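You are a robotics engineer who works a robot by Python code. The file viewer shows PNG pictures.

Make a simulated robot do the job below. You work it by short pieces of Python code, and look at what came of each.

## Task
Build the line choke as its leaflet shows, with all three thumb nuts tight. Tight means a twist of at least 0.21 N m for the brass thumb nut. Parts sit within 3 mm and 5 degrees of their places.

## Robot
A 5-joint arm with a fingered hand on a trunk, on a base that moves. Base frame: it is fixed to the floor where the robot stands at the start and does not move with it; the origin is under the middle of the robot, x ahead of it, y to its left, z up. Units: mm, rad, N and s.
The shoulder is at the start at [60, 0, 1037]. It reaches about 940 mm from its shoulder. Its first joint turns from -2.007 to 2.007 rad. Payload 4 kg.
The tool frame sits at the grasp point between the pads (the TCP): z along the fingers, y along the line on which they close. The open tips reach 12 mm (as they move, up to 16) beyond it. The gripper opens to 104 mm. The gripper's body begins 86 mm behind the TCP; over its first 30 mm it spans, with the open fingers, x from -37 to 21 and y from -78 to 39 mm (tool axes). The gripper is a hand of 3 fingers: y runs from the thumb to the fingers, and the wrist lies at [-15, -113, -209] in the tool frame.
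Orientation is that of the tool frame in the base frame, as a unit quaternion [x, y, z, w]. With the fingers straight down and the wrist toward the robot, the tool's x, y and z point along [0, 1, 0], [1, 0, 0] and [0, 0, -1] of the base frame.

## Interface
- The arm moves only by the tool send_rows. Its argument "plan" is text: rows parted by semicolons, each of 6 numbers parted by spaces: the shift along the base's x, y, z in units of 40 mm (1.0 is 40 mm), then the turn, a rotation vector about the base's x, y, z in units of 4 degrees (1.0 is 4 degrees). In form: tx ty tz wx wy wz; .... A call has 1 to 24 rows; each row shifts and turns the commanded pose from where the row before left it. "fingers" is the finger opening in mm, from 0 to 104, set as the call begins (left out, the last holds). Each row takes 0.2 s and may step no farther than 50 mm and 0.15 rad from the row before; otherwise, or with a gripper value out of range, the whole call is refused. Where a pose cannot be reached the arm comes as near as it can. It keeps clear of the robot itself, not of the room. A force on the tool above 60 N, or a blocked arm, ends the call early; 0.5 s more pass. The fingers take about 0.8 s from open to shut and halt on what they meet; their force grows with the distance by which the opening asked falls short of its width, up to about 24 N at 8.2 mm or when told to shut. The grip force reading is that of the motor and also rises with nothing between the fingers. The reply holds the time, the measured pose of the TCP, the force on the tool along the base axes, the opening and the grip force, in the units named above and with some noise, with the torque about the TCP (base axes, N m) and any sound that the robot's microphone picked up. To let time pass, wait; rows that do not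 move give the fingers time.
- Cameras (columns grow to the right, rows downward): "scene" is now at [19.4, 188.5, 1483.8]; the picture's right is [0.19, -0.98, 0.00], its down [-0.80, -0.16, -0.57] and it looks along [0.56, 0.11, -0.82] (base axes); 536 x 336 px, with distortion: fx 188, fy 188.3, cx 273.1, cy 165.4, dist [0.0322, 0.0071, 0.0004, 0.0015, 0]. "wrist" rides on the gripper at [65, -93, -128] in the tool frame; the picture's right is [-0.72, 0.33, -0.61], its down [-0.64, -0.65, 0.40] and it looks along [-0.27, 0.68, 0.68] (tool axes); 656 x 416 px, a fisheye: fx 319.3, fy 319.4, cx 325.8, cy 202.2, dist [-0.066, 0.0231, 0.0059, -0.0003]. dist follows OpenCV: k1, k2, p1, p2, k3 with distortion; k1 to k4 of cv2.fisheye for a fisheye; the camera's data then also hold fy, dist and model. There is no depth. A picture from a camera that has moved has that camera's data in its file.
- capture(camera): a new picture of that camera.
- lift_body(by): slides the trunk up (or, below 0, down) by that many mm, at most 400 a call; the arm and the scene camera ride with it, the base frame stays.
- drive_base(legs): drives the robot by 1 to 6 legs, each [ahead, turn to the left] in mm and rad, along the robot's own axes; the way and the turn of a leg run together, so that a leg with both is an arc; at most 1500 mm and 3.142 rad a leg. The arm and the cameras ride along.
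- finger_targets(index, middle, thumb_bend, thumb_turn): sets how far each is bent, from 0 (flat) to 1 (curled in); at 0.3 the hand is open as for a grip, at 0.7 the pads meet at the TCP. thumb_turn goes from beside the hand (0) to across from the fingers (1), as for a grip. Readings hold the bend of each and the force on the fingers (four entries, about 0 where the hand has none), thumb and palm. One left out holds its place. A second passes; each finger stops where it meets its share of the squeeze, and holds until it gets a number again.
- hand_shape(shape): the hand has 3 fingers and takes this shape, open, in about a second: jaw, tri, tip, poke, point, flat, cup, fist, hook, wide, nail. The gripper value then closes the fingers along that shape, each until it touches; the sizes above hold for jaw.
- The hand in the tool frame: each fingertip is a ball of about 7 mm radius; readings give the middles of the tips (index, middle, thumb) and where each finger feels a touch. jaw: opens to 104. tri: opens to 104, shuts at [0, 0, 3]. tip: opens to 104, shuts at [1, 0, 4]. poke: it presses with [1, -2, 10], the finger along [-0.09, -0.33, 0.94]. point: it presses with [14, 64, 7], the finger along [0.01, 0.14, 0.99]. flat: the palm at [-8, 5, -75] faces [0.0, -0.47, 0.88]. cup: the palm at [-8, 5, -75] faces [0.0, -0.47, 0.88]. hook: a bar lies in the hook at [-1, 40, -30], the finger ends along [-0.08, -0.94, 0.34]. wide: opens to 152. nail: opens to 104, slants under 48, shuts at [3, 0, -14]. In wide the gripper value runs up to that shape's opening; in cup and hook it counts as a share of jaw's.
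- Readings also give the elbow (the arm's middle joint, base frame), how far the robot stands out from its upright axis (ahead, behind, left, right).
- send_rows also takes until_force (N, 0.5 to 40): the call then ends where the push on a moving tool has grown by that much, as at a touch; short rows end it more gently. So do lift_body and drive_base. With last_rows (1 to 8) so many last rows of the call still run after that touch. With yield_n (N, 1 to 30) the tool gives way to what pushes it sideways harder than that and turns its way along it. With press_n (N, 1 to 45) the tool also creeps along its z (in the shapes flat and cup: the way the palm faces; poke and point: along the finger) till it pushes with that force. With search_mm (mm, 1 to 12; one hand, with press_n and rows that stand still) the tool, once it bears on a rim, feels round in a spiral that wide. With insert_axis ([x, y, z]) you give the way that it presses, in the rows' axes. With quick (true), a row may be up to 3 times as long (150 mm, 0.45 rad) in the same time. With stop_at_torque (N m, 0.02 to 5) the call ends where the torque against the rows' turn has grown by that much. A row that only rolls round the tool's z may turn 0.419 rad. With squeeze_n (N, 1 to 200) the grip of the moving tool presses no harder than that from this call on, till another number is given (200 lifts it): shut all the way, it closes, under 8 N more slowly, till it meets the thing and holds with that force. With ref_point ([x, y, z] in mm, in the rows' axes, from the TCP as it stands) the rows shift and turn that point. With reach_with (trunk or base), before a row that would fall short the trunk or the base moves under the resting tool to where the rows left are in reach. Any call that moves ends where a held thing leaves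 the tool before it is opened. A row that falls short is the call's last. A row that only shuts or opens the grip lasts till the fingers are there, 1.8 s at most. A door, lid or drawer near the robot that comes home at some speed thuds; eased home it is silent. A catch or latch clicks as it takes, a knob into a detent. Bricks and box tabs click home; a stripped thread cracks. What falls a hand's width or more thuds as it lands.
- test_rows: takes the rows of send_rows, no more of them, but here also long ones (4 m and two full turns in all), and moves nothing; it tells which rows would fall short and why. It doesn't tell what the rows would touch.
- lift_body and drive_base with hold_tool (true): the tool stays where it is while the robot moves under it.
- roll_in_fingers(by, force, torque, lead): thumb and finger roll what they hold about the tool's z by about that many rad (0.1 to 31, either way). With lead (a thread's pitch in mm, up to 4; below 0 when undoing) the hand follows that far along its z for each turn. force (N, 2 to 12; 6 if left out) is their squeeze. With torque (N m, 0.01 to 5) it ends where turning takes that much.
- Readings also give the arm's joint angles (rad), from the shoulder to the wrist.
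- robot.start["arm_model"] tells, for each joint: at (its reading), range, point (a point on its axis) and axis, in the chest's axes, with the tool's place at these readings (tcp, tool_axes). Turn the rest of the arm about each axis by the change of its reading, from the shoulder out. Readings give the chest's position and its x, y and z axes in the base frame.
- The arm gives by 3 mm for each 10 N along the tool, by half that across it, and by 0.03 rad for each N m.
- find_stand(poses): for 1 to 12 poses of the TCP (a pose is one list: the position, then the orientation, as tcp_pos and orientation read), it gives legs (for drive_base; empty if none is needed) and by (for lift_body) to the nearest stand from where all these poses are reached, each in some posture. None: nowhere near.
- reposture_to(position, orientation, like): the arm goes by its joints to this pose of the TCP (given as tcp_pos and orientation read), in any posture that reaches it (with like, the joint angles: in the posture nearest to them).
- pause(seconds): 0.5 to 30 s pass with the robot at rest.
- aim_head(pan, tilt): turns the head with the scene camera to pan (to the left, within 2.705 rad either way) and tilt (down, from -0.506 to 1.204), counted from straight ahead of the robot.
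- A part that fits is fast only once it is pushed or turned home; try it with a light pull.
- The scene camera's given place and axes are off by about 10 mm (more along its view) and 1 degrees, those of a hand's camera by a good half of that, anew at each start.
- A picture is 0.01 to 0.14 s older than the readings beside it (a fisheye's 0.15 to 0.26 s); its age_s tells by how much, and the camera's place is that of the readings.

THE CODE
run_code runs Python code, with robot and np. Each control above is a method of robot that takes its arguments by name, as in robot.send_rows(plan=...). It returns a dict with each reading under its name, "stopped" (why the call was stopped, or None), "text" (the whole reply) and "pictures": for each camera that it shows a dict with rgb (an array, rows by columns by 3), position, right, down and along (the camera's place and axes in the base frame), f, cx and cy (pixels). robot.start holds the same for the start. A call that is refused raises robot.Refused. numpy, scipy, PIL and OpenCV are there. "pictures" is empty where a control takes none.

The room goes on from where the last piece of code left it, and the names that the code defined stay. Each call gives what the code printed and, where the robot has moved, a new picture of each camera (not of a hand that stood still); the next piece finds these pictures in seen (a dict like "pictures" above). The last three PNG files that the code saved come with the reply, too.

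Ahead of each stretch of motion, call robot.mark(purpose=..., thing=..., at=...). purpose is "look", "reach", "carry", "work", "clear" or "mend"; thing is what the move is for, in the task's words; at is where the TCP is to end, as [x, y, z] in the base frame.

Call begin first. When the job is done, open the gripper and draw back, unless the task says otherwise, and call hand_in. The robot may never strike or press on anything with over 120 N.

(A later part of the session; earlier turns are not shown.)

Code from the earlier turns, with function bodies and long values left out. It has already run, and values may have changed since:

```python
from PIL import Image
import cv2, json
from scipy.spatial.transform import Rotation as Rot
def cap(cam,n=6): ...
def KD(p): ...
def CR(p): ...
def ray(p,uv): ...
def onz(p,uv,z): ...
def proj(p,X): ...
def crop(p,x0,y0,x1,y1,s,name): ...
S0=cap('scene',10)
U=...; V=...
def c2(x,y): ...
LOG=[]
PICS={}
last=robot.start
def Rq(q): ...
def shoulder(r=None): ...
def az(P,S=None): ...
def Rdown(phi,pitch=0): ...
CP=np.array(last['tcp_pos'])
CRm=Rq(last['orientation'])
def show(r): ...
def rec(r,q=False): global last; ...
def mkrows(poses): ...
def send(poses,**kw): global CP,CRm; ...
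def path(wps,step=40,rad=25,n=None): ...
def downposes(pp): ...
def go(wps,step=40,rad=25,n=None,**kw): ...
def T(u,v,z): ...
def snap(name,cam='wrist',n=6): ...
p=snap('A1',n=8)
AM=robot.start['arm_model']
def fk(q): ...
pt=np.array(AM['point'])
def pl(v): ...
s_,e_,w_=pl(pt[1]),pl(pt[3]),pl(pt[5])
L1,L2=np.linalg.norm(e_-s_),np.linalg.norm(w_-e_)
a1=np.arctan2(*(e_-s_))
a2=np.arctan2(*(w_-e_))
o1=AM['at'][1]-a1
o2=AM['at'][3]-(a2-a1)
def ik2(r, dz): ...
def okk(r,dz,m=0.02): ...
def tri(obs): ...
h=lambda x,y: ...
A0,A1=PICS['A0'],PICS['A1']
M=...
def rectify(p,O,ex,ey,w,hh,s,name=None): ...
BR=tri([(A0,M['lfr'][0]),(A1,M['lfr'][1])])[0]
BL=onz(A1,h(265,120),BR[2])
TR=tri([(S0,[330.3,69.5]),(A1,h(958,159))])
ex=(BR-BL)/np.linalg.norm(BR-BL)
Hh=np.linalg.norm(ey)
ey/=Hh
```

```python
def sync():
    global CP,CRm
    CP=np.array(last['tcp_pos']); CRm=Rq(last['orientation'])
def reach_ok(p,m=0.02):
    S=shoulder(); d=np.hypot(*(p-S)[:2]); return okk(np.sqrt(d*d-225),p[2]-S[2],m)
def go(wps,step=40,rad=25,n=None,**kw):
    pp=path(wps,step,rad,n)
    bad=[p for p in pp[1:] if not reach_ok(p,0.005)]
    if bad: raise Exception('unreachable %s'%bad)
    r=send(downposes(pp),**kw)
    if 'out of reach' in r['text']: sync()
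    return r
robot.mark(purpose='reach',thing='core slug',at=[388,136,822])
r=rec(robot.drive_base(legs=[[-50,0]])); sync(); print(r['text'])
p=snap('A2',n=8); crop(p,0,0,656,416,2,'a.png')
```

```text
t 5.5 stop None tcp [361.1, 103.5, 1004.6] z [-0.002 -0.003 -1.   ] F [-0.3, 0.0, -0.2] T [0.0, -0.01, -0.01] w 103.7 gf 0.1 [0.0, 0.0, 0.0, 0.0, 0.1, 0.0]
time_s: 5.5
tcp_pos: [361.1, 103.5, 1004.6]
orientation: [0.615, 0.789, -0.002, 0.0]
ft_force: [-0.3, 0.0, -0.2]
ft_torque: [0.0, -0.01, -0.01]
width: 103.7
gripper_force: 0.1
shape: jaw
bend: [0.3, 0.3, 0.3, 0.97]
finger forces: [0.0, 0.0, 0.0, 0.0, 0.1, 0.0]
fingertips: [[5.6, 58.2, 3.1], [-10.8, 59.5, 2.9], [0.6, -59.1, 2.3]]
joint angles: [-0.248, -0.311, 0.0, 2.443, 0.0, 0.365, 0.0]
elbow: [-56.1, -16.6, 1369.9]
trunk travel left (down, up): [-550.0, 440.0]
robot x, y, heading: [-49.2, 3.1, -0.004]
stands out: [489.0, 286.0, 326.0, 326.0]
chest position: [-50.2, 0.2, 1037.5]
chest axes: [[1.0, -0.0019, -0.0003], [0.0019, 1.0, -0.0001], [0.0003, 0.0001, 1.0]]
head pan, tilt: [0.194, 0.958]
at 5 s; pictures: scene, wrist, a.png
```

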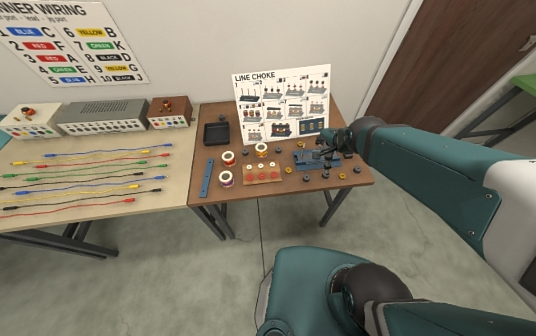

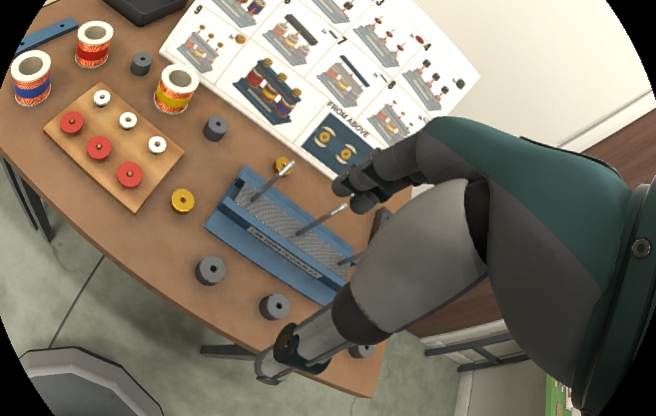

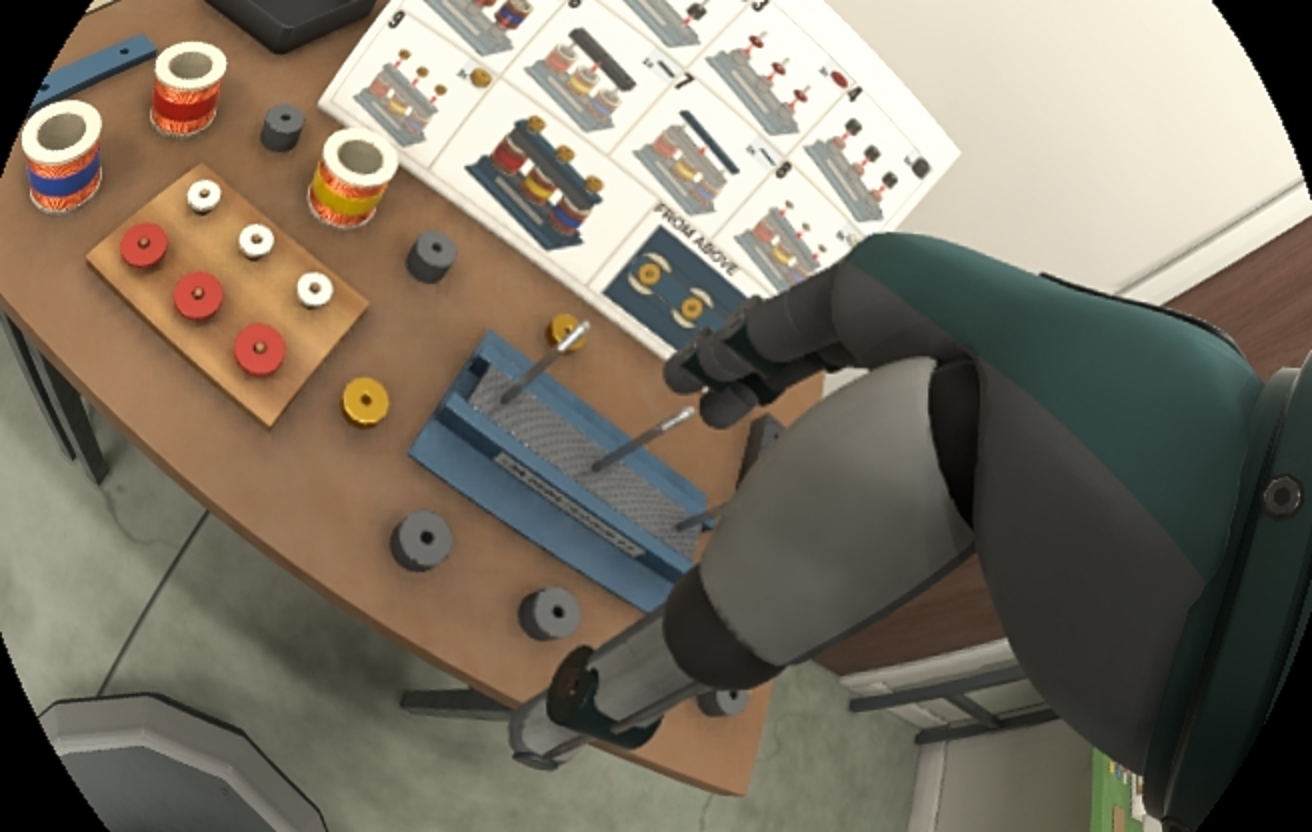

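```python
r=go([[388,136,930],[388,136,885]],fingers=52); print(r['fingertips'],r['joint angles'],r['chest position'],CP)
p=snap('A3',n=8); crop(p,0,0,656,416,2,'a.png')
```

```text
t 6.9 stop None tcp [387.3, 136.2, 885.0] z [-0.003 -0.    -1.   ] F [-0.2, 0.8, 0.5] T [-0.04, 0.0, -0.02] w 50.9 gf 0.1 [0.1, 0.1, 0.0, 0.0, 0.0, 0.0]
    ["joints allow a turn about the tool's z of: [0.0, 0.0]"]
[[6.6, 32.3, 3.6], [-11.0, 33.2, 2.8], [-0.4, -31.6, 3.7]] [-0.311, 0.077, 0.0, 2.492, 0.0, -0.072, 0.003] [-50.4, 0.2, 1037.5] [388. 136. 885.]
at 7 s; pictures: scene, wrist, a.png
```

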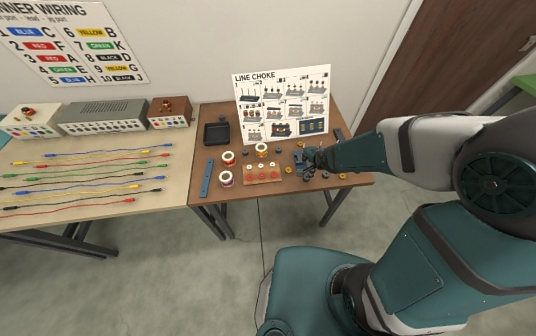

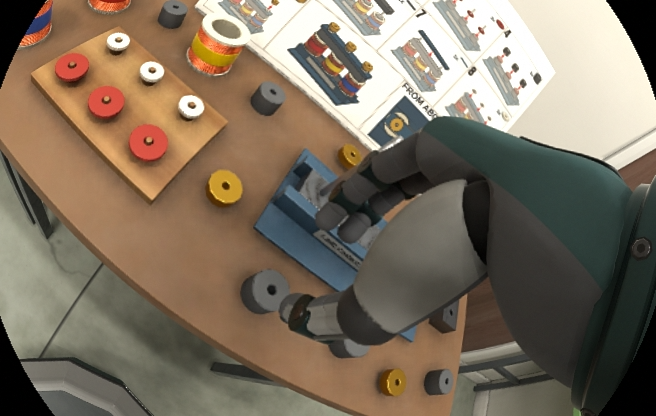

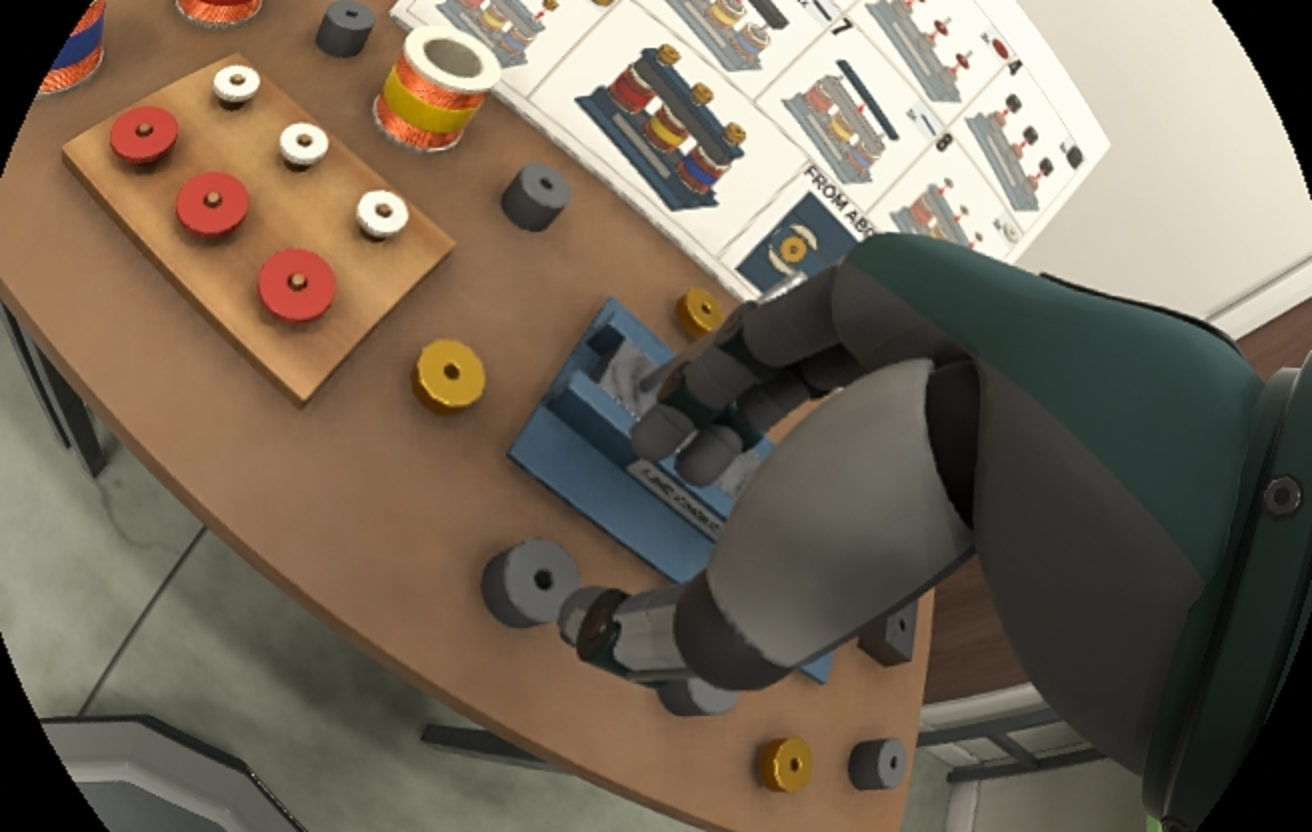

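```python
from scipy.optimize import least_squares
from scipy import ndimage as ndi
def gray(p): return p['rgb'].astype(float).mean(2)
def blob(p,uv,r=4.5,sign=-1,it=3):
    g=gray(p)*sign; uv=np.array(uv,float)
    for _ in range(it):
        s=4; xs=np.arange(-r,r+.01,1/s); X,Y=np.meshgrid(xs,xs); rr=np.hypot(X,Y)
        w=ndi.map_coordinates(g,[uv[1]+Y,uv[0]+X],order=1)
        bg=np.median(w[(rr>r-1)&(rr<=r)]); pk=np.percentile(w[rr<r*.6],90)
        m=np.clip((w-bg)/(pk-bg+1e-6),0,1); m=np.clip((m-.25)/.4,0,1)*(rr<=r)
        uv=uv+[(m*X).sum()/m.sum(),(m*Y).sum()/m.sum()]
    return uv
OB={} # name -> {pic: uv}
def add(pic,r=4.5,**kw):
    for k,(x,y) in kw.items(): OB.setdefault(k,{})[pic]=blob(PICS[pic],h(x,y),r)
def addm(pic,**kw):
    for k,(x,y) in kw.items(): OB.setdefault(k,{})[pic]=np.array(h(x,y))
add('A0',r=5.5,s5=(157,596),s6=(422,622),n1=(129,253),n3=(282,651),y3=(405,465))
add('A1',r=5.5,s4=(359,594),s5=(503,672),s6=(696,751),n2=(297,444),s3=(379,273),s2=(225,134))
add('A2',r=5.5,s4=(427,537),s5=(558,612),n2=(366,400),s3=(437,247),s2=(285,116))
add('A3',r=7,s4=(543,579),n2=(452,372))
add('A3',r=5,s6=(893,762),n3=(794,765),n1=(706,308),s3=(547,183),y3=(902,624))
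# leaflet features by tracking in the rectified plane
Wl=np.linalg.norm(BR-BL); Ol=BL-ey*Hh
def leafmatch(ref,other,s=2):
    a=cv2.cvtColor(rectify(PICS[ref],Ol,ex,ey,Wl,Hh,s),cv2.COLOR_RGB2GRAY); b=cv2.cvtColor(rectify(PICS[other],Ol,ex,ey,Wl,Hh,s),cv2.COLOR_RGB2GRAY)
    out={}
    for y in range(60,a.shape[0]-40,36):
        for x in range(45,a.shape[1]-45,36):
            t=a[y-20:y+21,x-20:x+21]; w=b[max(y-40,0):y+41,x-40:x+41]
            if w.shape!=(81,81) or t.min()<15 or t.std()<15: continue
            gx,gy=np.gradient(cv2.GaussianBlur(t.astype(float),(0,0),1.5)); ev=np.linalg.eigvalsh([[(gx*gx).mean(),(gx*gy).mean()],[(gx*gy).mean(),(gy*gy).mean()]])
            if ev[0]<6: continue
            c=cv2.matchTemplate(w,t,cv2.TM_CCOEFF_NORMED); j,i=np.unravel_index(c.argmax(),c.shape)
            if c.max()<.93 or min(i,j)<1 or max(i,j)>39: continue
            di=(c[j,i-1]-c[j,i+1])/2/(c[j,i-1]-2*c[j,i]+c[j,i+1]); dj=(c[j-1,i]-c[j+1,i])/2/(c[j-1,i]-2*c[j,i]+c[j+1,i])
            k='L%d_%d'%(x,y)
            OB.setdefault(k,{})[ref]=proj(PICS[ref],Ol+ex*x/s+ey*y/s)
            OB[k][other]=proj(PICS[other],Ol+ex*(x+i+di-20)/s+ey*(y+j+dj-20)/s); out[k]=1
    return len(out)
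print([leafmatch('A1',o) for o in ('A0','A2','A3')])
for n in PICS:
    p=PICS[n]; R=Rq(p['rd']['orientation']); print(n,(p['position']-p['rd']['tcp_pos'])@R,(R.T@CR(p)).T.ravel())
    P,Rf=fk(p['rd']['joint angles']); Rc=np.array(p['rd']['chest axes']).T
    print('   fk',Rc@P+p['rd']['chest position'],p['rd']['tcp_pos'],p['CP'],Rot.from_matrix((Rc@Rf)@R.T).as_rotvec())
```

```text
[33, 128, 81]
A0 [  63.246  -92.235 -127.441] [-0.721  0.325 -0.612 -0.639 -0.655  0.405 -0.269  0.682  0.68 ]
   fk [ 474.206  -72.22  1014.639] [473.9, -71.3, 1014.9] [ 473.196  -71.488 1015.   ] [ 0.002  0.003 -0.   ]
A1 [  66.658  -93.298 -127.37 ] [-0.72   0.326 -0.612 -0.64  -0.653  0.404 -0.268  0.683  0.679]
   fk [ 410.495  104.332 1005.45 ] [409.9, 103.2, 1004.5] [ 399.559  132.675 1005.   ] [ 0.003 -0.001 -0.   ]
A2 [  64.741  -93.332 -127.166] [-0.721  0.325 -0.612 -0.639 -0.653  0.406 -0.267  0.684  0.679]
   fk [ 360.181  103.653 1005.486] [361.1, 103.5, 1004.6] [ 361.1  103.5 1004.6] [ 0.003 -0.001 -0.001]
A3 [  65.252  -92.417 -128.814] [-0.721  0.325 -0.612 -0.639 -0.652  0.408 -0.266  0.685  0.678]
   fk [386.158 136.312 885.892] [387.3, 136.2, 885.0] [388. 136. 885.] [ 0.002 -0.001  0.001]
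at 7 s; pictures: none, as the robot has not moved
```

```python
for n in PICS: print(n,PICS[n]['position'])
CAL=np.zeros(6)
def corr(p,c=None):
    c=CAL if c is None else c
    q=dict(p); R=CR(p); u_,_,vt=np.linalg.svd(R); R=u_@vt
    q['position']=np.array(p['position'])+R@c[:3]; R=R@Rot.from_rotvec(c[3:6]*1e-3).as_matrix()
    q['right'],q['down'],q['along']=R.T
    return q
def BA(pics=None,extra=None,c0=None,verbose=True):
    ob={k:{n:uv for n,uv in v.items() if pics is None or n in pics} for k,v in OB.items()}
    ob={k:v for k,v in ob.items() if len(v)>=2}; ks=list(ob); ns=sorted({n for v in ob.values() for n in v})
    idx={n:[i for i,k in enumerate(ks) if n in ob[k]] for n in ns}
    uv={n:np.array([ob[ks[i]][n] for i in idx[n]]) for n in ns}
    def pts(c):
        A=np.zeros((len(ks),3,3)); b=np.zeros((len(ks),3)); Q={n:corr(PICS[n],c) for n in ns}
        for n in ns:
            d=ray(Q[n],uv[n]); M=np.eye(3)-d[:,:,None]*d[:,None,:]
            A[idx[n]]+=M; b[idx[n]]+=M@Q[n]['position']
        return np.linalg.solve(A,b[...,None])[...,0],Q
    def res(c,raw=False):
        X,Q=pts(c); e={n:proj(Q[n],X[idx[n]])-uv[n] for n in ns}
        if raw: return X,e
        out=[ (e[n]*np.array([ (0.5 if ks[i][0]=='L' else 1) for i in idx[n]])[:,None]).ravel()/0.2 for n in ns]+[c[:3]/4,c[3:]/8]
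        if extra: out.append(extra(c,dict(zip(ks,X))))
        return np.concatenate(out)
    s=least_squares(res,CAL if c0 is None else c0,loss='soft_l1',diff_step=None,x_scale=1)
    X,e=res(s.x,True)
    if verbose:
        print('cal',s.x,'sd',np.sqrt(np.diag(np.linalg.inv(s.jac.T@s.jac))))
        for n in ns: print(n,len(e[n]),'rms',np.sqrt((e[n]**2).mean(0)),'mean',e[n].mean(0))
    return s.x,dict(zip(ks,X))
c,XP=BA()
for k,X in XP.items():
    if k[0]!='L': print(k,X,[ (n,proj(corr(PICS[n],c),X)-uv) for n,uv in OB[k].items()])
```

```text
A0 [ 396.6    9.9 1142.1]
A1 [ 303.4  145.3 1132. ]
A2 [ 255.1  143.9 1131.9]
A3 [ 279.9  170.7 1014.1]
cal [ -4.713   2.468 -13.856  19.084 -13.093 -33.553] sd [4.961 3.512 5.965 0.986 0.882 1.463]
A0 38 rms [0.085 0.262] mean [-0.003 -0.061]
A1 134 rms [0.153 0.188] mean [ 0.054 -0.007]
A2 133 rms [0.14  0.124] mean [-0.048  0.02 ]
A3 88 rms [0.249 0.433] mean [-0.006  0.003]
s5 [404.294  63.297 838.297] [('A0', array([0.091, 0.626])), ('A1', array([ 0.239, -0.466])), ('A2', array([-0.122, -0.048]))]
s6 [460.736 -62.248 837.247] [('A0', array([0.317, 0.198])), ('A1', array([-0.496, -1.03 ])), ('A3', array([0.369, 0.918]))]
n1 [548.517 189.954 828.734] [('A0', array([0.02 , 0.067])), ('A3', array([ 0.01 , -0.077]))]
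n3 [414.333  -2.087 830.004] [('A0', array([-0.094, -0.329])), ('A3', array([-0.023,  0.336]))]
y3 [534.969 -21.916 835.007] [('A0', array([-0.022, -0.08 ])), ('A3', array([-0.006,  0.075]))]
s4 [370.921 139.046 837.598] [('A1', array([ 0.172, -0.617])), ('A2', array([-0.484, -0.142])), ('A3', array([0.469, 1.103]))]
n2 [390.734 216.338 832.93 ] [('A1', array([ 0.058, -0.096])), ('A2', array([-0.221,  0.004])), ('A3', array([0.245, 0.141]))]
s3 [490.04  280.802 835.855] [('A1', array([0.138, 0.078])), ('A2', array([-0.054,  0.071])), ('A3', array([-0.087, -0.2  ]))]
s2 [440.837 418.598 839.204] [('A1', array([0.029, 0.195])), ('A2', array([-0.023, -0.184]))]
at 7 s; pictures: none, as the robot has not moved
```

```python
for i in range(5):
    r=robot.pause(seconds=0.5); p=robot.capture(camera='wrist')['pictures']['wrist']
    print(r['tcp_pos'],r['orientation'],r['joint angles'],r['chest position'],r['chest axes'][0],p['position'],p['along'],p['right'],r['ft_force'],r['fingertips'])
last=r
print(PICS['A3']['rd']['chest axes'],PICS['A2']['rd']['chest axes'])
```

```text
[387.3, 136.2, 885.1] [0.591, 0.806, -0.001, -0.001] [-0.311, 0.075, 0.0, 2.492, 0.0, -0.072, 0.003] [-50.4, 0.2, 1037.5] [1.0, -0.0018, 0.0] [ 279.8  170.7 1014.2] [ 0.732 -0.048 -0.68 ] [ 0.528 -0.59   0.611] [0.3, -0.3, 0.1] [[6.0, 33.8, 4.0], [-11.0, 33.2, 2.8], [0.1, -33.1, 2.9]]
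[387.3, 136.2, 885.2] [0.591, 0.806, -0.001, -0.001] [-0.311, 0.075, 0.0, 2.492, 0.0, -0.07, 0.003] [-50.4, 0.2, 1037.5] [1.0, -0.0018, 0.0] [ 279.9  170.7 1014.3] [ 0.732 -0.049 -0.68 ] [ 0.528 -0.59   0.611] [-0.1, -0.5, 0.1] [[6.0, 33.8, 4.0], [-11.0, 33.2, 2.8], [0.1, -33.1, 2.9]]
[387.3, 136.2, 885.2] [0.591, 0.806, -0.001, -0.001] [-0.311, 0.075, 0.0, 2.492, 0.0, -0.07, 0.003] [-50.4, 0.2, 1037.5] [1.0, -0.0018, 0.0] [ 279.9  170.7 1014.3] [ 0.732 -0.049 -0.68 ] [ 0.528 -0.59   0.611] [0.7, 0.3, -0.1] [[6.0, 33.8, 4.0], [-11.0, 33.2, 2.8], [0.1, -33.1, 2.9]]
[387.3, 136.2, 885.2] [0.591, 0.806, -0.001, -0.001] [-0.311, 0.075, 0.0, 2.492, 0.0, -0.07, 0.003] [-50.4, 0.2, 1037.5] [1.0, -0.0018, 0.0] [ 279.9  170.7 1014.3] [ 0.732 -0.049 -0.68 ] [ 0.528 -0.59   0.611] [-0.2, -0.8, 0.0] [[6.0, 33.8, 4.0], [-11.0, 33.2, 2.8], [0.1, -33.1, 2.9]]
[387.3, 136.2, 885.2] [0.591, 0.806, -0.001, -0.001] [-0.311, 0.075, 0.0, 2.492, 0.0, -0.07, 0.003] [-50.4, 0.2, 1037.5] [1.0, -0.0018, 0.0] [ 279.9  170.7 1014.3] [ 0.732 -0.049 -0.68 ] [ 0.528 -0.59   0.611] [0.3, 0.1, -0.3] [[6.0, 33.8, 4.0], [-11.0, 33.2, 2.8], [0.1, -33.1, 2.9]]
[[1.0, -0.0018, 0.0], [0.0018, 1.0, -0.0001], [0.0, 0.0001, 1.0]] [[1.0, -0.0019, -0.0003], [0.0019, 1.0, -0.0001], [0.0003, 0.0001, 1.0]]
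at 9 s; pictures: scene, wrist
```

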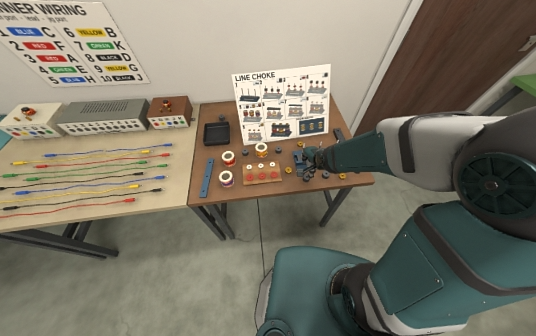

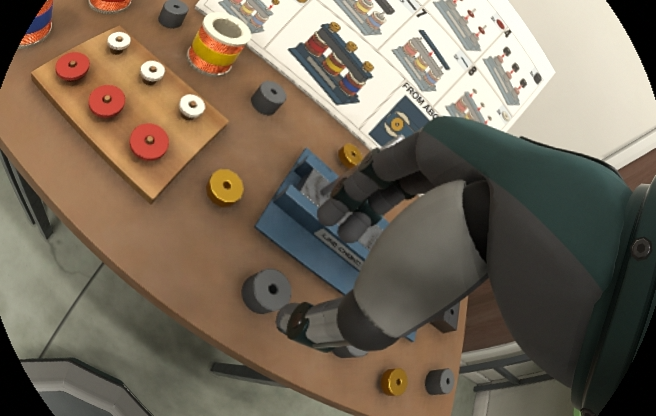

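```python
old={k:v.pop('A3') for k,v in OB.items() if 'A3' in v}
p=snap('A3',n=8)
for k,uv in old.items():
    if k[0]!='L': OB[k]['A3']=blob(p,uv,7 if k in('s4','n2') else 5)
print(leafmatch('A1','A3'))
MP=np.array([65.,-93,-128])
MR=Rot.from_matrix([Rq(PICS[n]['rd']['orientation']).T@CR(PICS[n]) for n in PICS]).mean().as_matrix()
def toolpose(p):
    # mean of the tool reading and the pose that the camera data imply
    R1=Rq(p['rd']['orientation']); u_,_,vt=np.linalg.svd(CR(p)); R2=(u_@vt)@MR.T
    R=Rot.from_matrix([R1,R2]).mean().as_matrix()
    return (np.array(p['rd']['tcp_pos'])+p['position']-R@MP)/2,R
DP={}
def cam(n,c=None,dp=None):
    p=PICS[n]; c=CAL if c is None else c; dp=DP.get(n,np.zeros(6)) if dp is None else dp
    if 'tp' not in p: p['tp']=toolpose(p)
    P,R=p['tp']; P=P+dp[:3]; R=Rot.from_rotvec(dp[3:]*1e-3).as_matrix()@R
    q=dict(p); q['P']=P; q['R']=R; q['position']=P+R@(MP+c[:3]); Rc=R@Rot.from_rotvec(c[3:6]*1e-3).as_matrix()@MR
    q['right'],q['down'],q['along']=Rc.T
    return q
SIG={'A0':(0.9,3),'A1':(0.9,3),'A2':(0.9,3)}
def BA(pics=None,extra=None,verbose=True,store=True):
    global CAL
    ob={k:{n:uv for n,uv in v.items() if pics is None or n in pics} for k,v in OB.items()}
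    ob={k:v for k,v in ob.items() if len(v)>=2}; ks=list(ob); ns=sorted({n for v in ob.values() for n in v})
    idx={n:[i for i,k in enumerate(ks) if n in ob[k]] for n in ns}
    uv={n:np.array([ob[ks[i]][n] for i in idx[n]]) for n in ns}
    wt={n:np.array([(0.4 if ks[i][0]=='L' else 1) for i in idx[n]])[:,None]/0.2 for n in ns}
    nr={n:ray(dict(PICS[n],right=[1,0,0],down=[0,1,0],along=[0,0,1]),uv[n]) for n in ns}
    def res(x,raw=False):
        c=x[:6]; Q={n:cam(n,c,x[6+6*i:12+6*i]) for i,n in enumerate(ns)}
        A=np.zeros((len(ks),3,3)); b=np.zeros((len(ks),3))
        for n in ns:
            d=nr[n]@CR(Q[n]).T; M=np.eye(3)-d[:,:,None]*d[:,None,:]
            A[idx[n]]+=M; b[idx[n]]+=M@Q[n]['position']
        X=np.linalg.solve(A,b[...,None])[...,0]
        e={n:proj(Q[n],X[idx[n]])-uv[n] for n in ns}
        if raw: return X,e
        def rob(z): return z/(1+z*z/4)**.25
        out=[rob((e[n]*wt[n]).ravel()) for n in ns]+[c[:3]/3.5,c[3:]/7]
        for i,n in enumerate(ns):
            sp,sr=SIG.get(n,(0.5,1.2)); out+=[x[6+6*i:9+6*i]/sp,x[9+6*i:12+6*i]/sr]
        if extra: out.append(extra(c,dict(zip(ks,X)),Q))
        return np.concatenate(out)
    s=least_squares(res,np.concatenate([CAL]+[DP.get(n,np.zeros(6)) for n in ns]))
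    X,e=res(s.x,True)
    if verbose:
        print('cal',s.x[:6],'sd',np.sqrt(np.diag(np.linalg.inv(s.jac.T@s.jac)))[:6])
        for i,n in enumerate(ns): print(n,len(e[n]),'rms',np.sqrt((e[n]**2).mean(0)),'dp',s.x[6+6*i:12+6*i])
    if store:
        CAL=s.x[:6].copy()
        for i,n in enumerate(ns): DP[n]=s.x[6+6*i:12+6*i].copy()
    return dict(zip(ks,X))
XP=BA()
for k,X in XP.items():
    if k[0]!='L': print(k,X,[ (n,proj(cam(n),X)-uv) for n,uv in OB[k].items()])
def overlay(q,box,s,items,name=None):
    x0,y0,x1,y1=box
    im=np.array(Image.fromarray(q['rgb'][y0:y1,x0:x1]).resize(((x1-x0)*s,(y1-y0)*s),Image.BICUBIC))
    for pts,col in items:
        uv=(proj(q,np.array(pts).reshape(-1,3))-[x0,y0]+.5)*s-.5
        for a in uv: cv2.circle(im,(int(round(a[0])),int(round(a[1]))),1,col,-1)
    if name: Image.fromarray(im).save(name)
    return im
def circ(C,r,n=40,ax=(0,0,1)):
    ax=np.array(ax,float); ax/=np.linalg.norm(ax); a=np.cross(ax,[1,0,0] if abs(ax[0])<.9 else [0,1,0]); a/=np.linalg.norm(a); b=np.cross(ax,a)
    t=np.linspace(0,2*np.pi,n,endpoint=False); return np.array(C)+r*(np.cos(t)[:,None]*a+np.sin(t)[:,None]*b)
def tips(q):
    out=[]
    for t in q['rd']['fingertips']:
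        C=q['P']+q['R']@t; out.append((circ(C,7,24,C-q['position']),(0,255,0)))
    return out
q=cam('A3')
overlay(q,(225,170,405,350),6,tips(q)+[(circ(XP['s4'],13),(255,0,0)),(circ(XP['s4'],3.5,12),(255,0,0)),(circ(XP['s4']-[0,0,22],13),(255,255,0))],'a.png')
q=cam('A1')
overlay(q,(230,150,410,400),4,tips(q),'b.png');
```

```text
83
cal [-2.843  1.558 -0.005 -2.386 -1.34  -5.767] sd [2.51  2.621 3.5   4.184 3.519 5.703]
A0 38 rms [0.055 0.183] dp [-0.416 -0.198  0.353 -0.955  0.652  0.256]
A1 134 rms [0.103 0.125] dp [ 0.886 -0.412 -0.314 -0.449 -0.224 -0.151]
A2 133 rms [0.102 0.1  ] dp [-0.361  0.368 -0.208  1.383 -0.148 -0.455]
A3 90 rms [0.211 0.373] dp [-0.034  0.075  0.052  0.049 -0.008  0.244]
s5 [420.669  54.809 828.486] [('A0', array([ 0.014, -0.045])), ('A1', array([-0.057,  0.103])), ('A2', array([ 0.03 , -0.068]))]
s6 [472.905 -74.538 828.196] [('A0', array([0.041, 0.241])), ('A1', array([ 0.055, -0.097])), ('A3', array([-0.026, -0.103]))]
n1 [570.523 177.899 821.561] [('A0', array([0.004, 0.014])), ('A3', array([ 0.002, -0.016]))]
n3 [427.742 -12.443 821.325] [('A0', array([0.02 , 0.069])), ('A3', array([ 0.005, -0.071]))]
y3 [551.303 -36.207 824.553] [('A0', array([-0.208, -0.737])), ('A3', array([-0.053,  0.691]))]
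s4 [389.913 132.506 827.506] [('A1', array([ 0.06 , -0.024])), ('A2', array([-0.108,  0.03 ])), ('A3', array([ 0.081, -0.008]))]
n2 [413.928 211.191 821.272] [('A1', array([-0.001, -0.041])), ('A2', array([-0.021,  0.039])), ('A3', array([0.033, 0.001]))]
s3 [516.442 273.019 827.123] [('A1', array([-0.027,  0.013])), ('A2', array([0.088, 0.03 ])), ('A3', array([-0.08, -0.06]))]
s2 [473.003 417.55  828.599] [('A1', array([0.005, 0.033])), ('A2', array([-0.004, -0.031]))]
at 9 s; pictures: a.png, b.png
```

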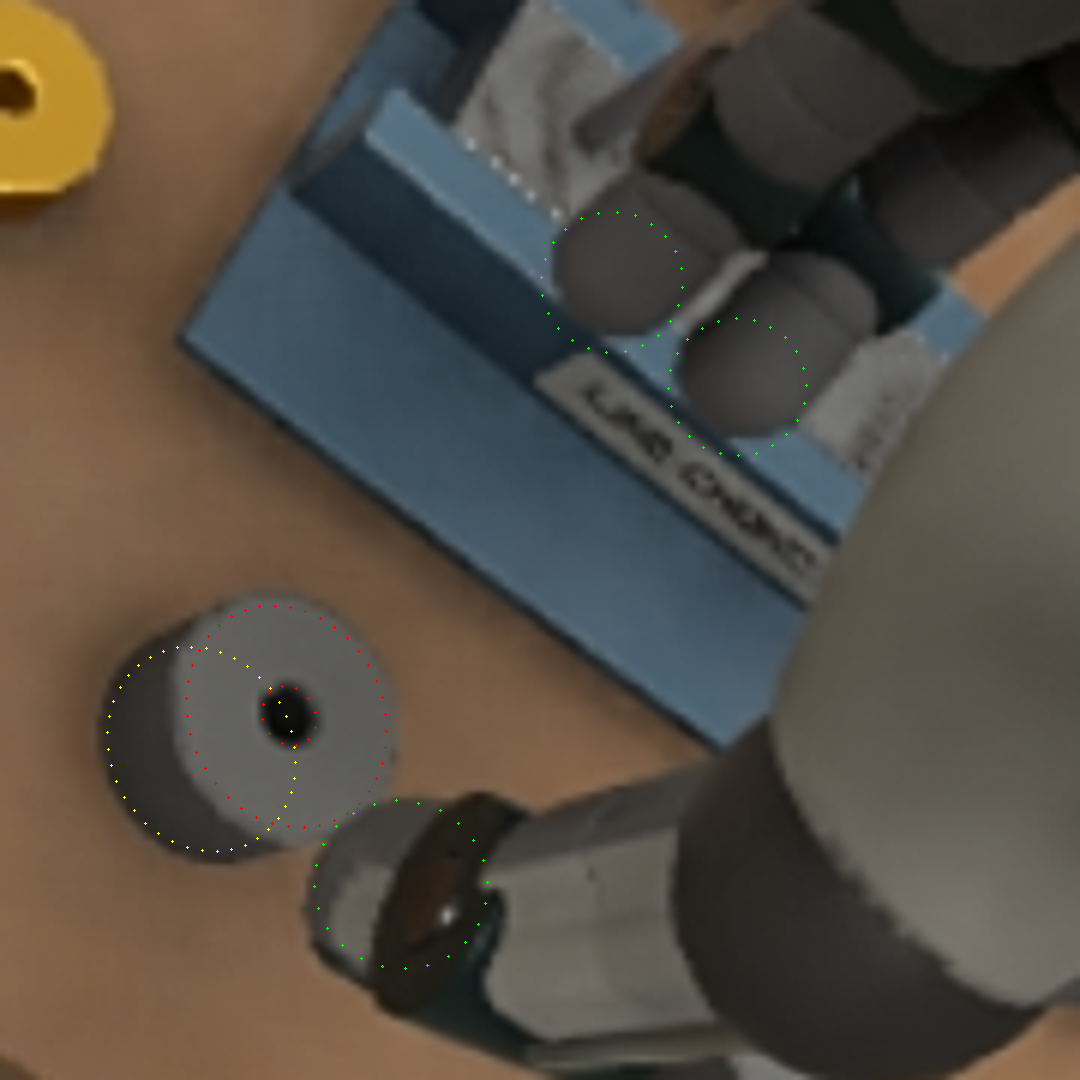

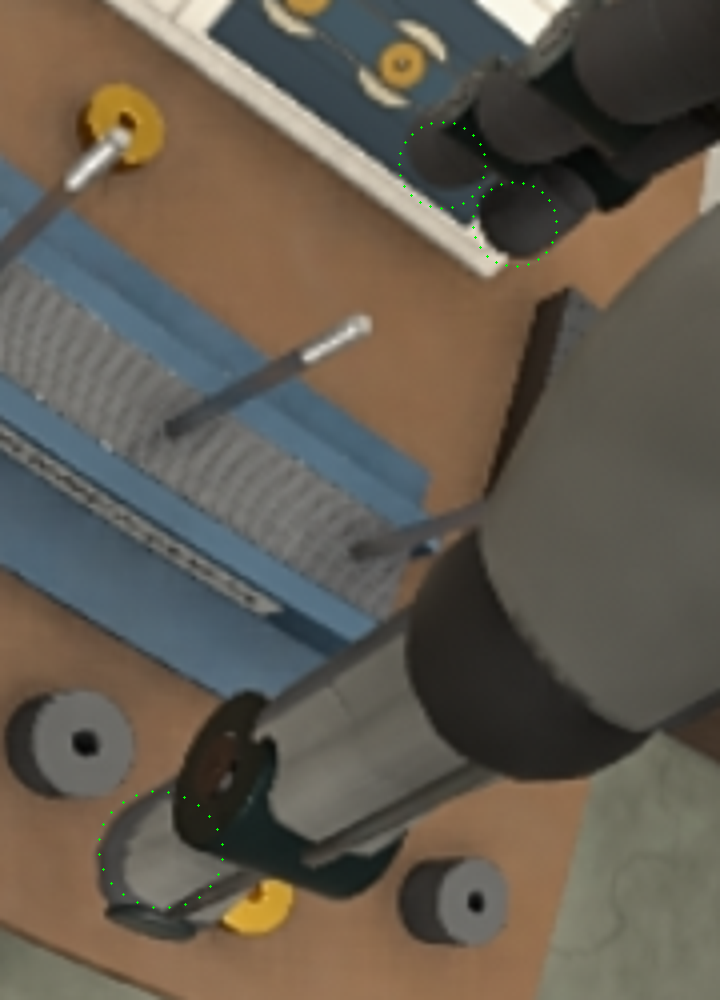

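```python
def fitcirc(q,C,r,z=None,w=2.5,n=72,fixr=False,mask=None,chan=None,it=3,ax=None,ret=False):
    C=np.array(C,float); img=q['rgb'].astype(float)
    th=np.linspace(0,2*np.pi,n,endpoint=False); e=np.c_[np.cos(th),np.sin(th),0*th]
    if mask is not None: e=e[mask(th)]
    for _ in range(it):
        t=np.linspace(-w,w,41); X=C+(r+t)[None,:,None]*e[:,None,:]
        uv=proj(q,X.reshape(-1,3)); v=np.stack([ndi.map_coordinates(img[...,k],[uv[:,1],uv[:,0]],order=3,prefilter=True) for k in range(3)],-1).reshape(len(e),41,3)
        g=np.linalg.norm(ndi.gaussian_filter1d(v,1.5,axis=1,order=1,mode='nearest'),axis=2)
        j=g.argmax(1); gm=g.max(1); ok=(j>1)&(j<39)&(gm>0.25*np.median(gm))
        jj=np.clip(j,1,39); a,b,c=[g[np.arange(len(e)),jj+d] for d in (-1,0,1)]
        off=(jj+(a-c)/2/(a-2*b+c-1e-9)-20)*(t[1]-t[0])
        pts=(C+(r+off)[:,None]*e)[ok]
        f=lambda x:np.hypot(pts[:,0]-x[0],pts[:,1]-x[1])-(r if fixr else x[2])
        s=least_squares(f,[C[0],C[1],r],loss='cauchy',f_scale=0.2)
        C[:2]=s.x[:2]; r=r if fixr else s.x[2]; w=max(w*.7,1.2)
    inl=(np.abs(s.fun)<.35).sum()
    return (C,r,inl,pts) if ret else (C,r,inl)
for n in ('A1','A2','A3'):
    print(n,fitcirc(cam(n),XP['s4'],14.2),fitcirc(cam(n),XP['s4'],3.5,w=1.5),fitcirc(cam(n),XP['n2'],13))
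def stud(C,z0,z1,r=3):
    return [(circ([C[0],C[1],z1],r,12),(255,0,0)),(circ([C[0],C[1],z0],r,12),(255,0,0))]
ST={}
for k,obs in dict(t1=[('A0',h(13,267)),('A1',h(521,369)),('A2',h(585,326))],t2=[('A0',h(154,307)),('A1',h(641,462)),('A2',h(689,412))],
   b1=[('A0',h(48,374)),('A1',h(446,443)),('A2',h(505,399)),('A3',(323.5,192))],b2=[('A0',h(160,405)),('A1',h(544,515)),('A2',h(596,467))],b3=[('A0',h(282,436)),('A1',h(641,576)),('A2',h(681,526))]).items():
    X,e=tri([(cam(n),uv) for n,uv in obs]); ST[k]=X; print(k,X,np.array(e).ravel())
ST['t3']=onz(cam('A0'),h(309,350),ST['t2'][2]); print(ST['t3'])
it=sum([stud(ST['t%d'%i],ST['b2'][2],ST['t2'][2]) for i in (1,2,3)],[])
overlay(cam('A0'),(0,120,180,240),8,it,'a.png'); overlay(cam('A2'),(220,150,400,280),8,it,'b.png');
```

```text
A1 (array([389.414, 132.64 , 827.506]), np.float64(14.302639737205665), np.int64(47)) (array([389.784, 132.495, 827.506]), np.float64(3.5509418736851694), np.int64(72)) (array([414.157, 211.135, 821.272]), np.float64(13.491067478670809), np.int64(61))
A2 (array([389.35 , 132.809, 827.506]), np.float64(14.432869177753254), np.int64(43)) (array([389.824, 132.563, 827.506]), np.float64(3.4371395559405404), np.int64(64)) (array([414.017, 211.322, 821.272]), np.float64(13.544653930283395), np.int64(59))
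A3 (array([389.391, 132.1  , 827.506]), np.float64(14.560171557548703), np.int64(49)) (array([389.74 , 132.8  , 827.506]), np.float64(3.484112970839119), np.int64(50)) (array([414.044, 211.162, 821.272]), np.float64(13.68315467903162), np.int64(57))
t1 [481.094 164.072 921.91 ] [ 0.133  0.357 -0.493  0.114  0.461 -0.409]
t2 [503.286  98.305 921.393] [ 0.166  0.81  -0.346  0.144  0.402 -0.746]
b1 [480.611 163.904 834.601] [-0.185 -0.894 -0.072 -0.124 -0.119  0.63   0.057  0.353]
b2 [502.469  98.576 834.157] [-0.226 -0.41   0.719 -0.119 -0.606  0.498]
b3 [524.517  32.204 836.548] [-0.247 -1.077  0.081  0.242 -0.167  0.622]
[525.871  32.847 921.393]
at 9 s; pictures: a.png, b.png
```

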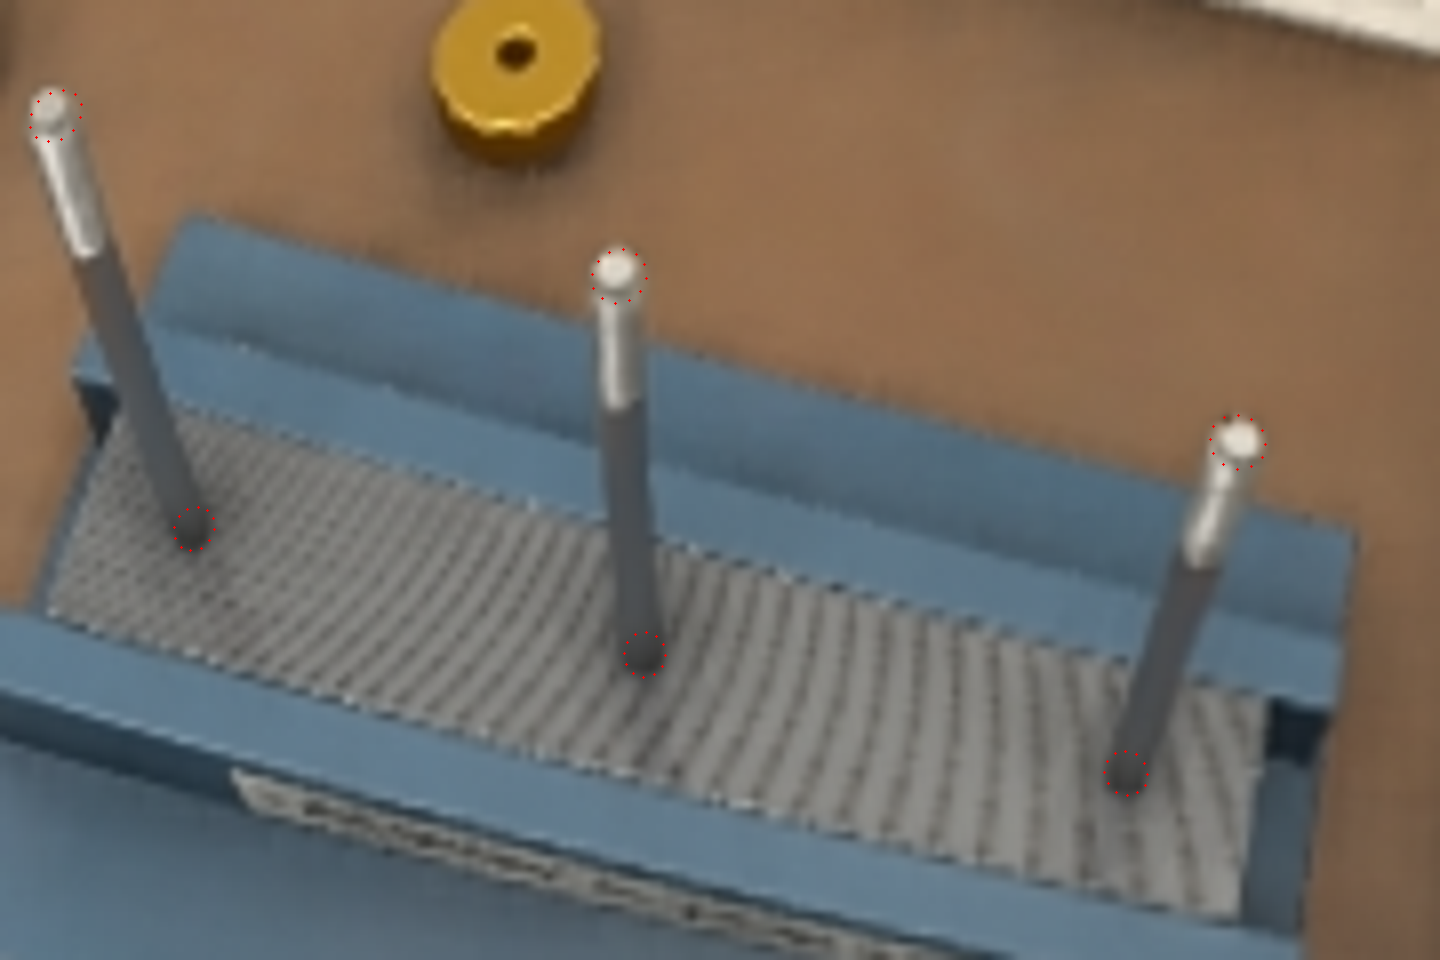

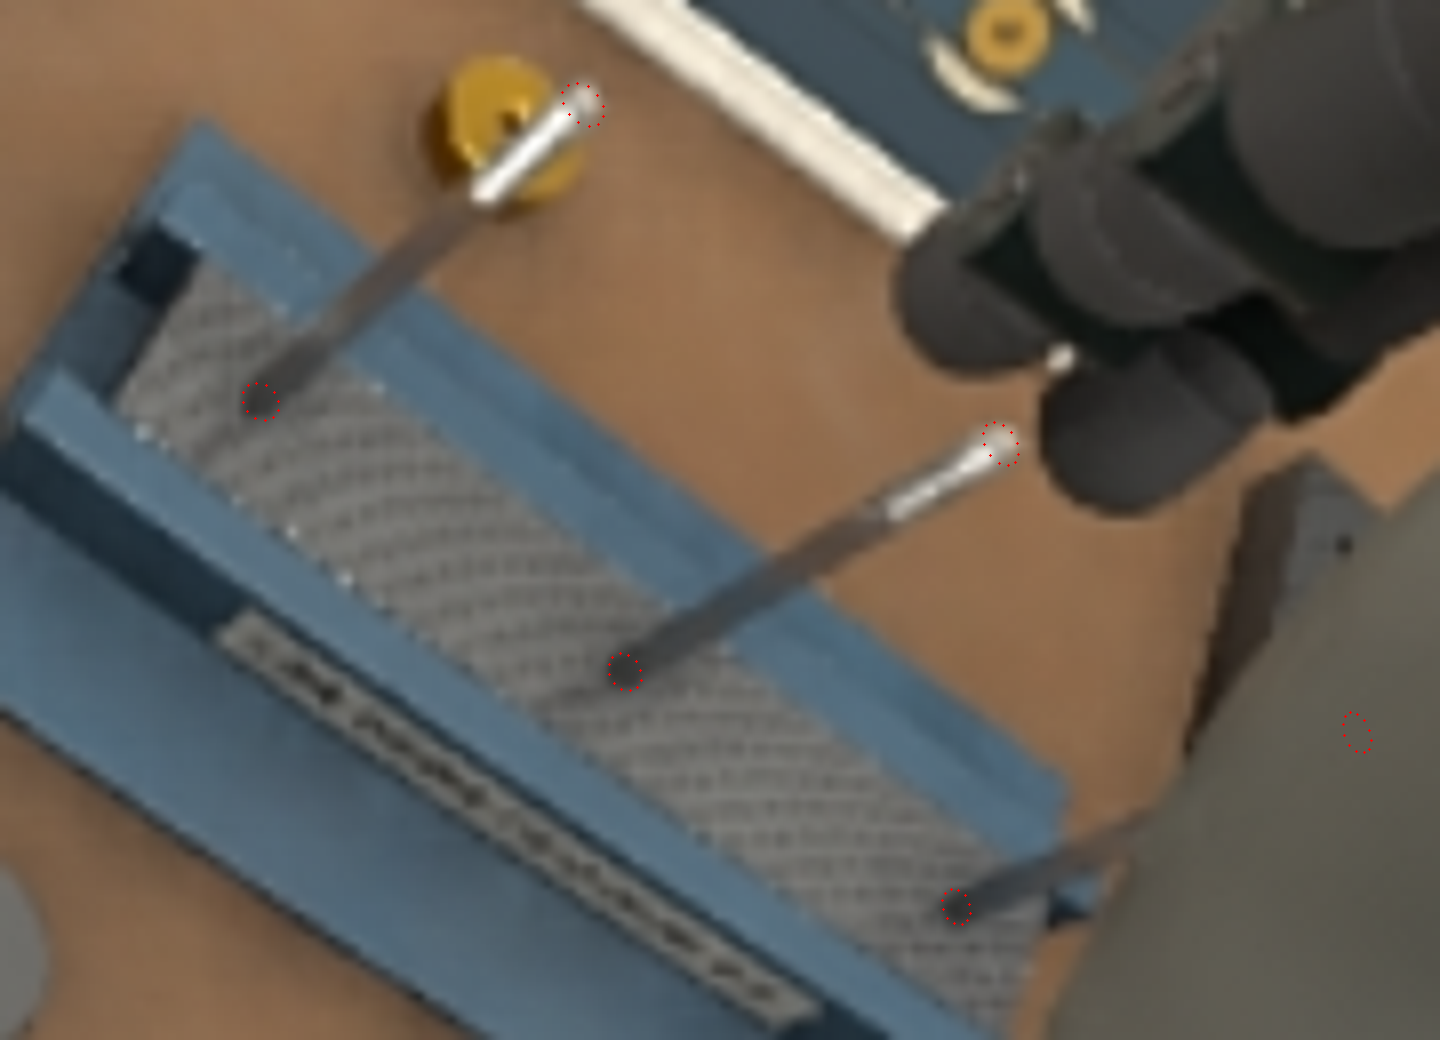

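```python
def go(wps,step=40,rad=25,n=None,still=0,**kw):
    pp=path(wps,step,rad,n)
    bad=[p for p in pp[1:] if not reach_ok(p,0.005)]
    if bad: raise Exception('unreachable %s'%bad)
    r=send(downposes(pp+[pp[-1]]*still),**kw)
    if 'out of reach' in r['text']: sync()
    return r
def stay(n=1,**kw): return send([(CP.copy(),CRm.copy())]*n,**kw)
def tcp_for(C,off,z):
    P=np.array([C[0],C[1],z],float)
    for _ in range(3):
        R=Rdown(az(P)); P[:2]=np.array(C[:2])-(R@[off[0],off[1],0])[:2]
    return P
G=tcp_for([389.7,132.6],(-2.3,1),823.5); print(G)
robot.mark(purpose='reach',thing='core slug',at=list(G))
r=go([G+[0,0,25],G],step=22,still=2)
p=snap('A4',n=6)
r=stay(1,fingers=0,squeeze_n=12); print(r['text'])
```

```text
[388.058 134.495 823.5  ]
t 10.9 stop None tcp [386.9, 134.5, 823.9] z [ 0.  0. -1.] F [0.4, 0.4, 0.1] T [-0.02, 0.01, -0.01] w 52.5 gf 0.0 [0.0, 0.0, 0.0, 0.0, 0.0, 0.0]
    ['mean force: [-0.05, 0.15, -0.58]', "joints allow a turn about the tool's z of: [0.0, 0.0]"]
t 13.0 stop None tcp [387.0, 134.6, 823.7] z [ 0.  0. -1.] F [-0.4, 0.8, 0.1] T [-0.01, -0.01, 0.02] w 25.9 gf 8.3 [4.3, 2.3, 0.0, 0.1, 5.6, 0.0]
    ['mean force: [0.13, 0.01, 0.14]', 'touch: [[3.3, 12.1, 2.3], [-9.2, 14.2, 2.5], [-1.9, -13.9, 2.2]]', "joints allow a turn about the tool's z of: [0.0, 0.0]"]
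time_s: 13.0
tcp_pos: [387.0, 134.6, 823.7]
orientation: [0.592, 0.806, 0.0, 0.0]
ft_force: [-0.4, 0.8, 0.1]
mean force: [0.13, 0.01, 0.14]
ft_torque: [-0.01, -0.01, 0.02]
width: 25.9
gripper_force: 8.3
shape: jaw
bend: [0.64, 0.6, 0.59, 1.0]
finger forces: [4.3, 2.3, 0.0, 0.1, 5.6, 0.0]
fingertips: [[5.5, 16.5, 2.7], [-11.0, 20.2, 4.7], [-0.3, -19.3, 2.3]]
touch: [[3.3, 12.1, 2.3], [-9.2, 14.2, 2.5], [-1.9, -13.9, 2.2]]
joint angles: [-0.307, 0.278, 0.0, 2.513, 0.0, -0.293, 0.0]
elbow: [136.1, 37.9, 1352.0]
joints allow a turn about the tool's z of: [0.0, 0.0]
trunk travel left (down, up): [-550.0, 440.0]
robot x, y, heading: [-49.1, 3.1, -0.004]
stands out: [497.0, 286.0, 326.0, 326.0]
chest position: [-50.4, 0.2, 1037.5]
chest axes: [[1.0, -0.0018, 0.0], [0.0018, 1.0, -0.0001], [0.0, 0.0001, 1.0]]
head pan, tilt: [0.194, 0.958]
at 13 s; pictures: scene, wrist
```

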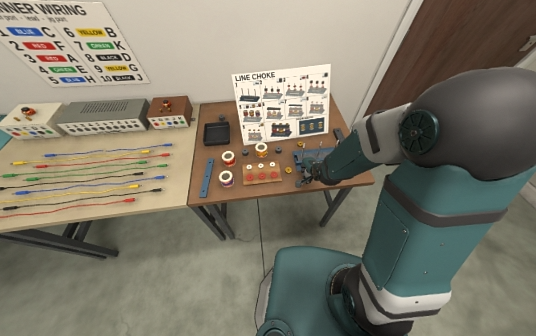

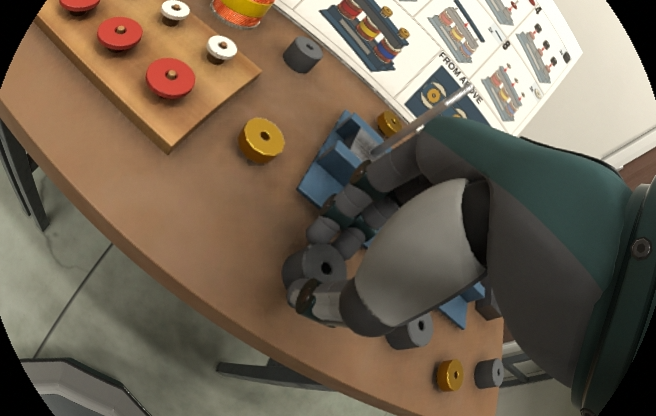

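```python
p=snap('A5',n=6)
def track(n,keys,rs=None):
    q=cam(n)
    for k in keys:
        uv=proj(q,XP[k]); d=np.linalg.norm(XP[k]-q['position'])
        OB[k][n]=blob(PICS[n],uv,max(4.5,6.2*320/d*0.85))
track('A4',['s4','n2','s3','s6','n3']); track('A5',['n2','s3','s6','n3','s5'])
print(leafmatch('A1','A4'))
for k in list(OB):
    if k[0]=='L':
        for n in ('A3','A4'):
            if n in OB[k] and OB[k][n][0]>380 and OB[k][n][1]>100: del OB[k][n]
XP=BA()
for k,X in XP.items():
    if k[0]!='L': print(k,X,np.array([ proj(cam(n),X)-uv for n,uv in OB[k].items()]).ravel())
for n in ('A4','A5'):
    q=cam(n); uv=blob(PICS[n],proj(q,XP['s4']),9); X=onz(q,uv,XP['s4'][2]); print(n,uv,X,(X-q['P'])@q['R'],fitcirc(q,X,14.4))
ims=[overlay(cam(n),(255,200,375,330),6,tips(cam(n))+[(circ(XP['s4'],14.4),(255,0,0)),(circ(XP['s4']-[0,0,21],14.4),(255,255,0))]) for n in ('A4','A5')]
Image.fromarray(np.hstack(ims)).save('a.png')
```

```text
52
cal [-2.913  1.429  0.003  0.552 -0.798 -6.166] sd [2.422 2.354 3.499 3.307 2.881 5.683]
A0 38 rms [0.052 0.148] dp [-0.417 -0.217  0.101 -1.62   0.95   0.952]
A1 134 rms [0.043 0.056] dp [ 0.715 -0.267 -0.342 -0.578 -0.832 -0.684]
A2 133 rms [0.039 0.039] dp [-0.41   0.495 -0.233  1.446 -1.05  -0.989]
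A3 79 rms [0.042 0.095] dp [-0.35   0.09   0.369  0.514 -0.594 -0.054]
A4 55 rms [0.058 0.092] dp [ 0.452 -0.075 -0.443 -0.239  0.854  0.266]
A5 5 rms [0.048 0.035] dp [-0.067 -0.019  0.22  -0.122  0.07   0.103]
s5 [419.533  54.917 828.328] [ 0.042 -0.087 -0.09   0.063 -0.019 -0.029  0.085  0.027]
s6 [471.585 -74.195 828.332] [ 0.043  0.361  0.107 -0.12  -0.031 -0.045  0.018 -0.094 -0.046 -0.051]
n1 [568.752 177.783 821.673] [-0.001 -0.004 -0.001  0.005]
n3 [426.574 -12.249 821.514] [ 0.02   0.062 -0.011 -0.055 -0.018 -0.031  0.033  0.021]
y3 [549.814 -35.82  824.576] [-0.203 -0.72  -0.052  0.675]
s4 [388.596 132.547 828.145] [ 0.053 -0.029 -0.09   0.023  0.048  0.002  0.019  0.008]
n2 [412.601 210.998 821.701] [ 0.015 -0.04  -0.011  0.04  -0.02   0.029  0.053  0.001 -0.032 -0.043]
s3 [514.327 272.327 827.953] [-0.049  0.06   0.124  0.045  0.061 -0.105 -0.17  -0.064 -0.008  0.023]
s2 [471.461 416.666 828.972] [ 0.005  0.035 -0.004 -0.033]
A4 [327.397 262.84 ] [388.586 132.559 828.145] [-2.158  0.524 -4.326] (array([388.05 , 132.677, 828.145]), np.float64(14.711800359316438), np.int64(52))
A5 [325.9   267.851] [385.661 131.306 828.145] [-2.755 -2.282 -3.863] (array([385.146, 131.478, 828.145]), np.float64(14.615462631762883), np.int64(40))
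at 13 s; pictures: a.png
```

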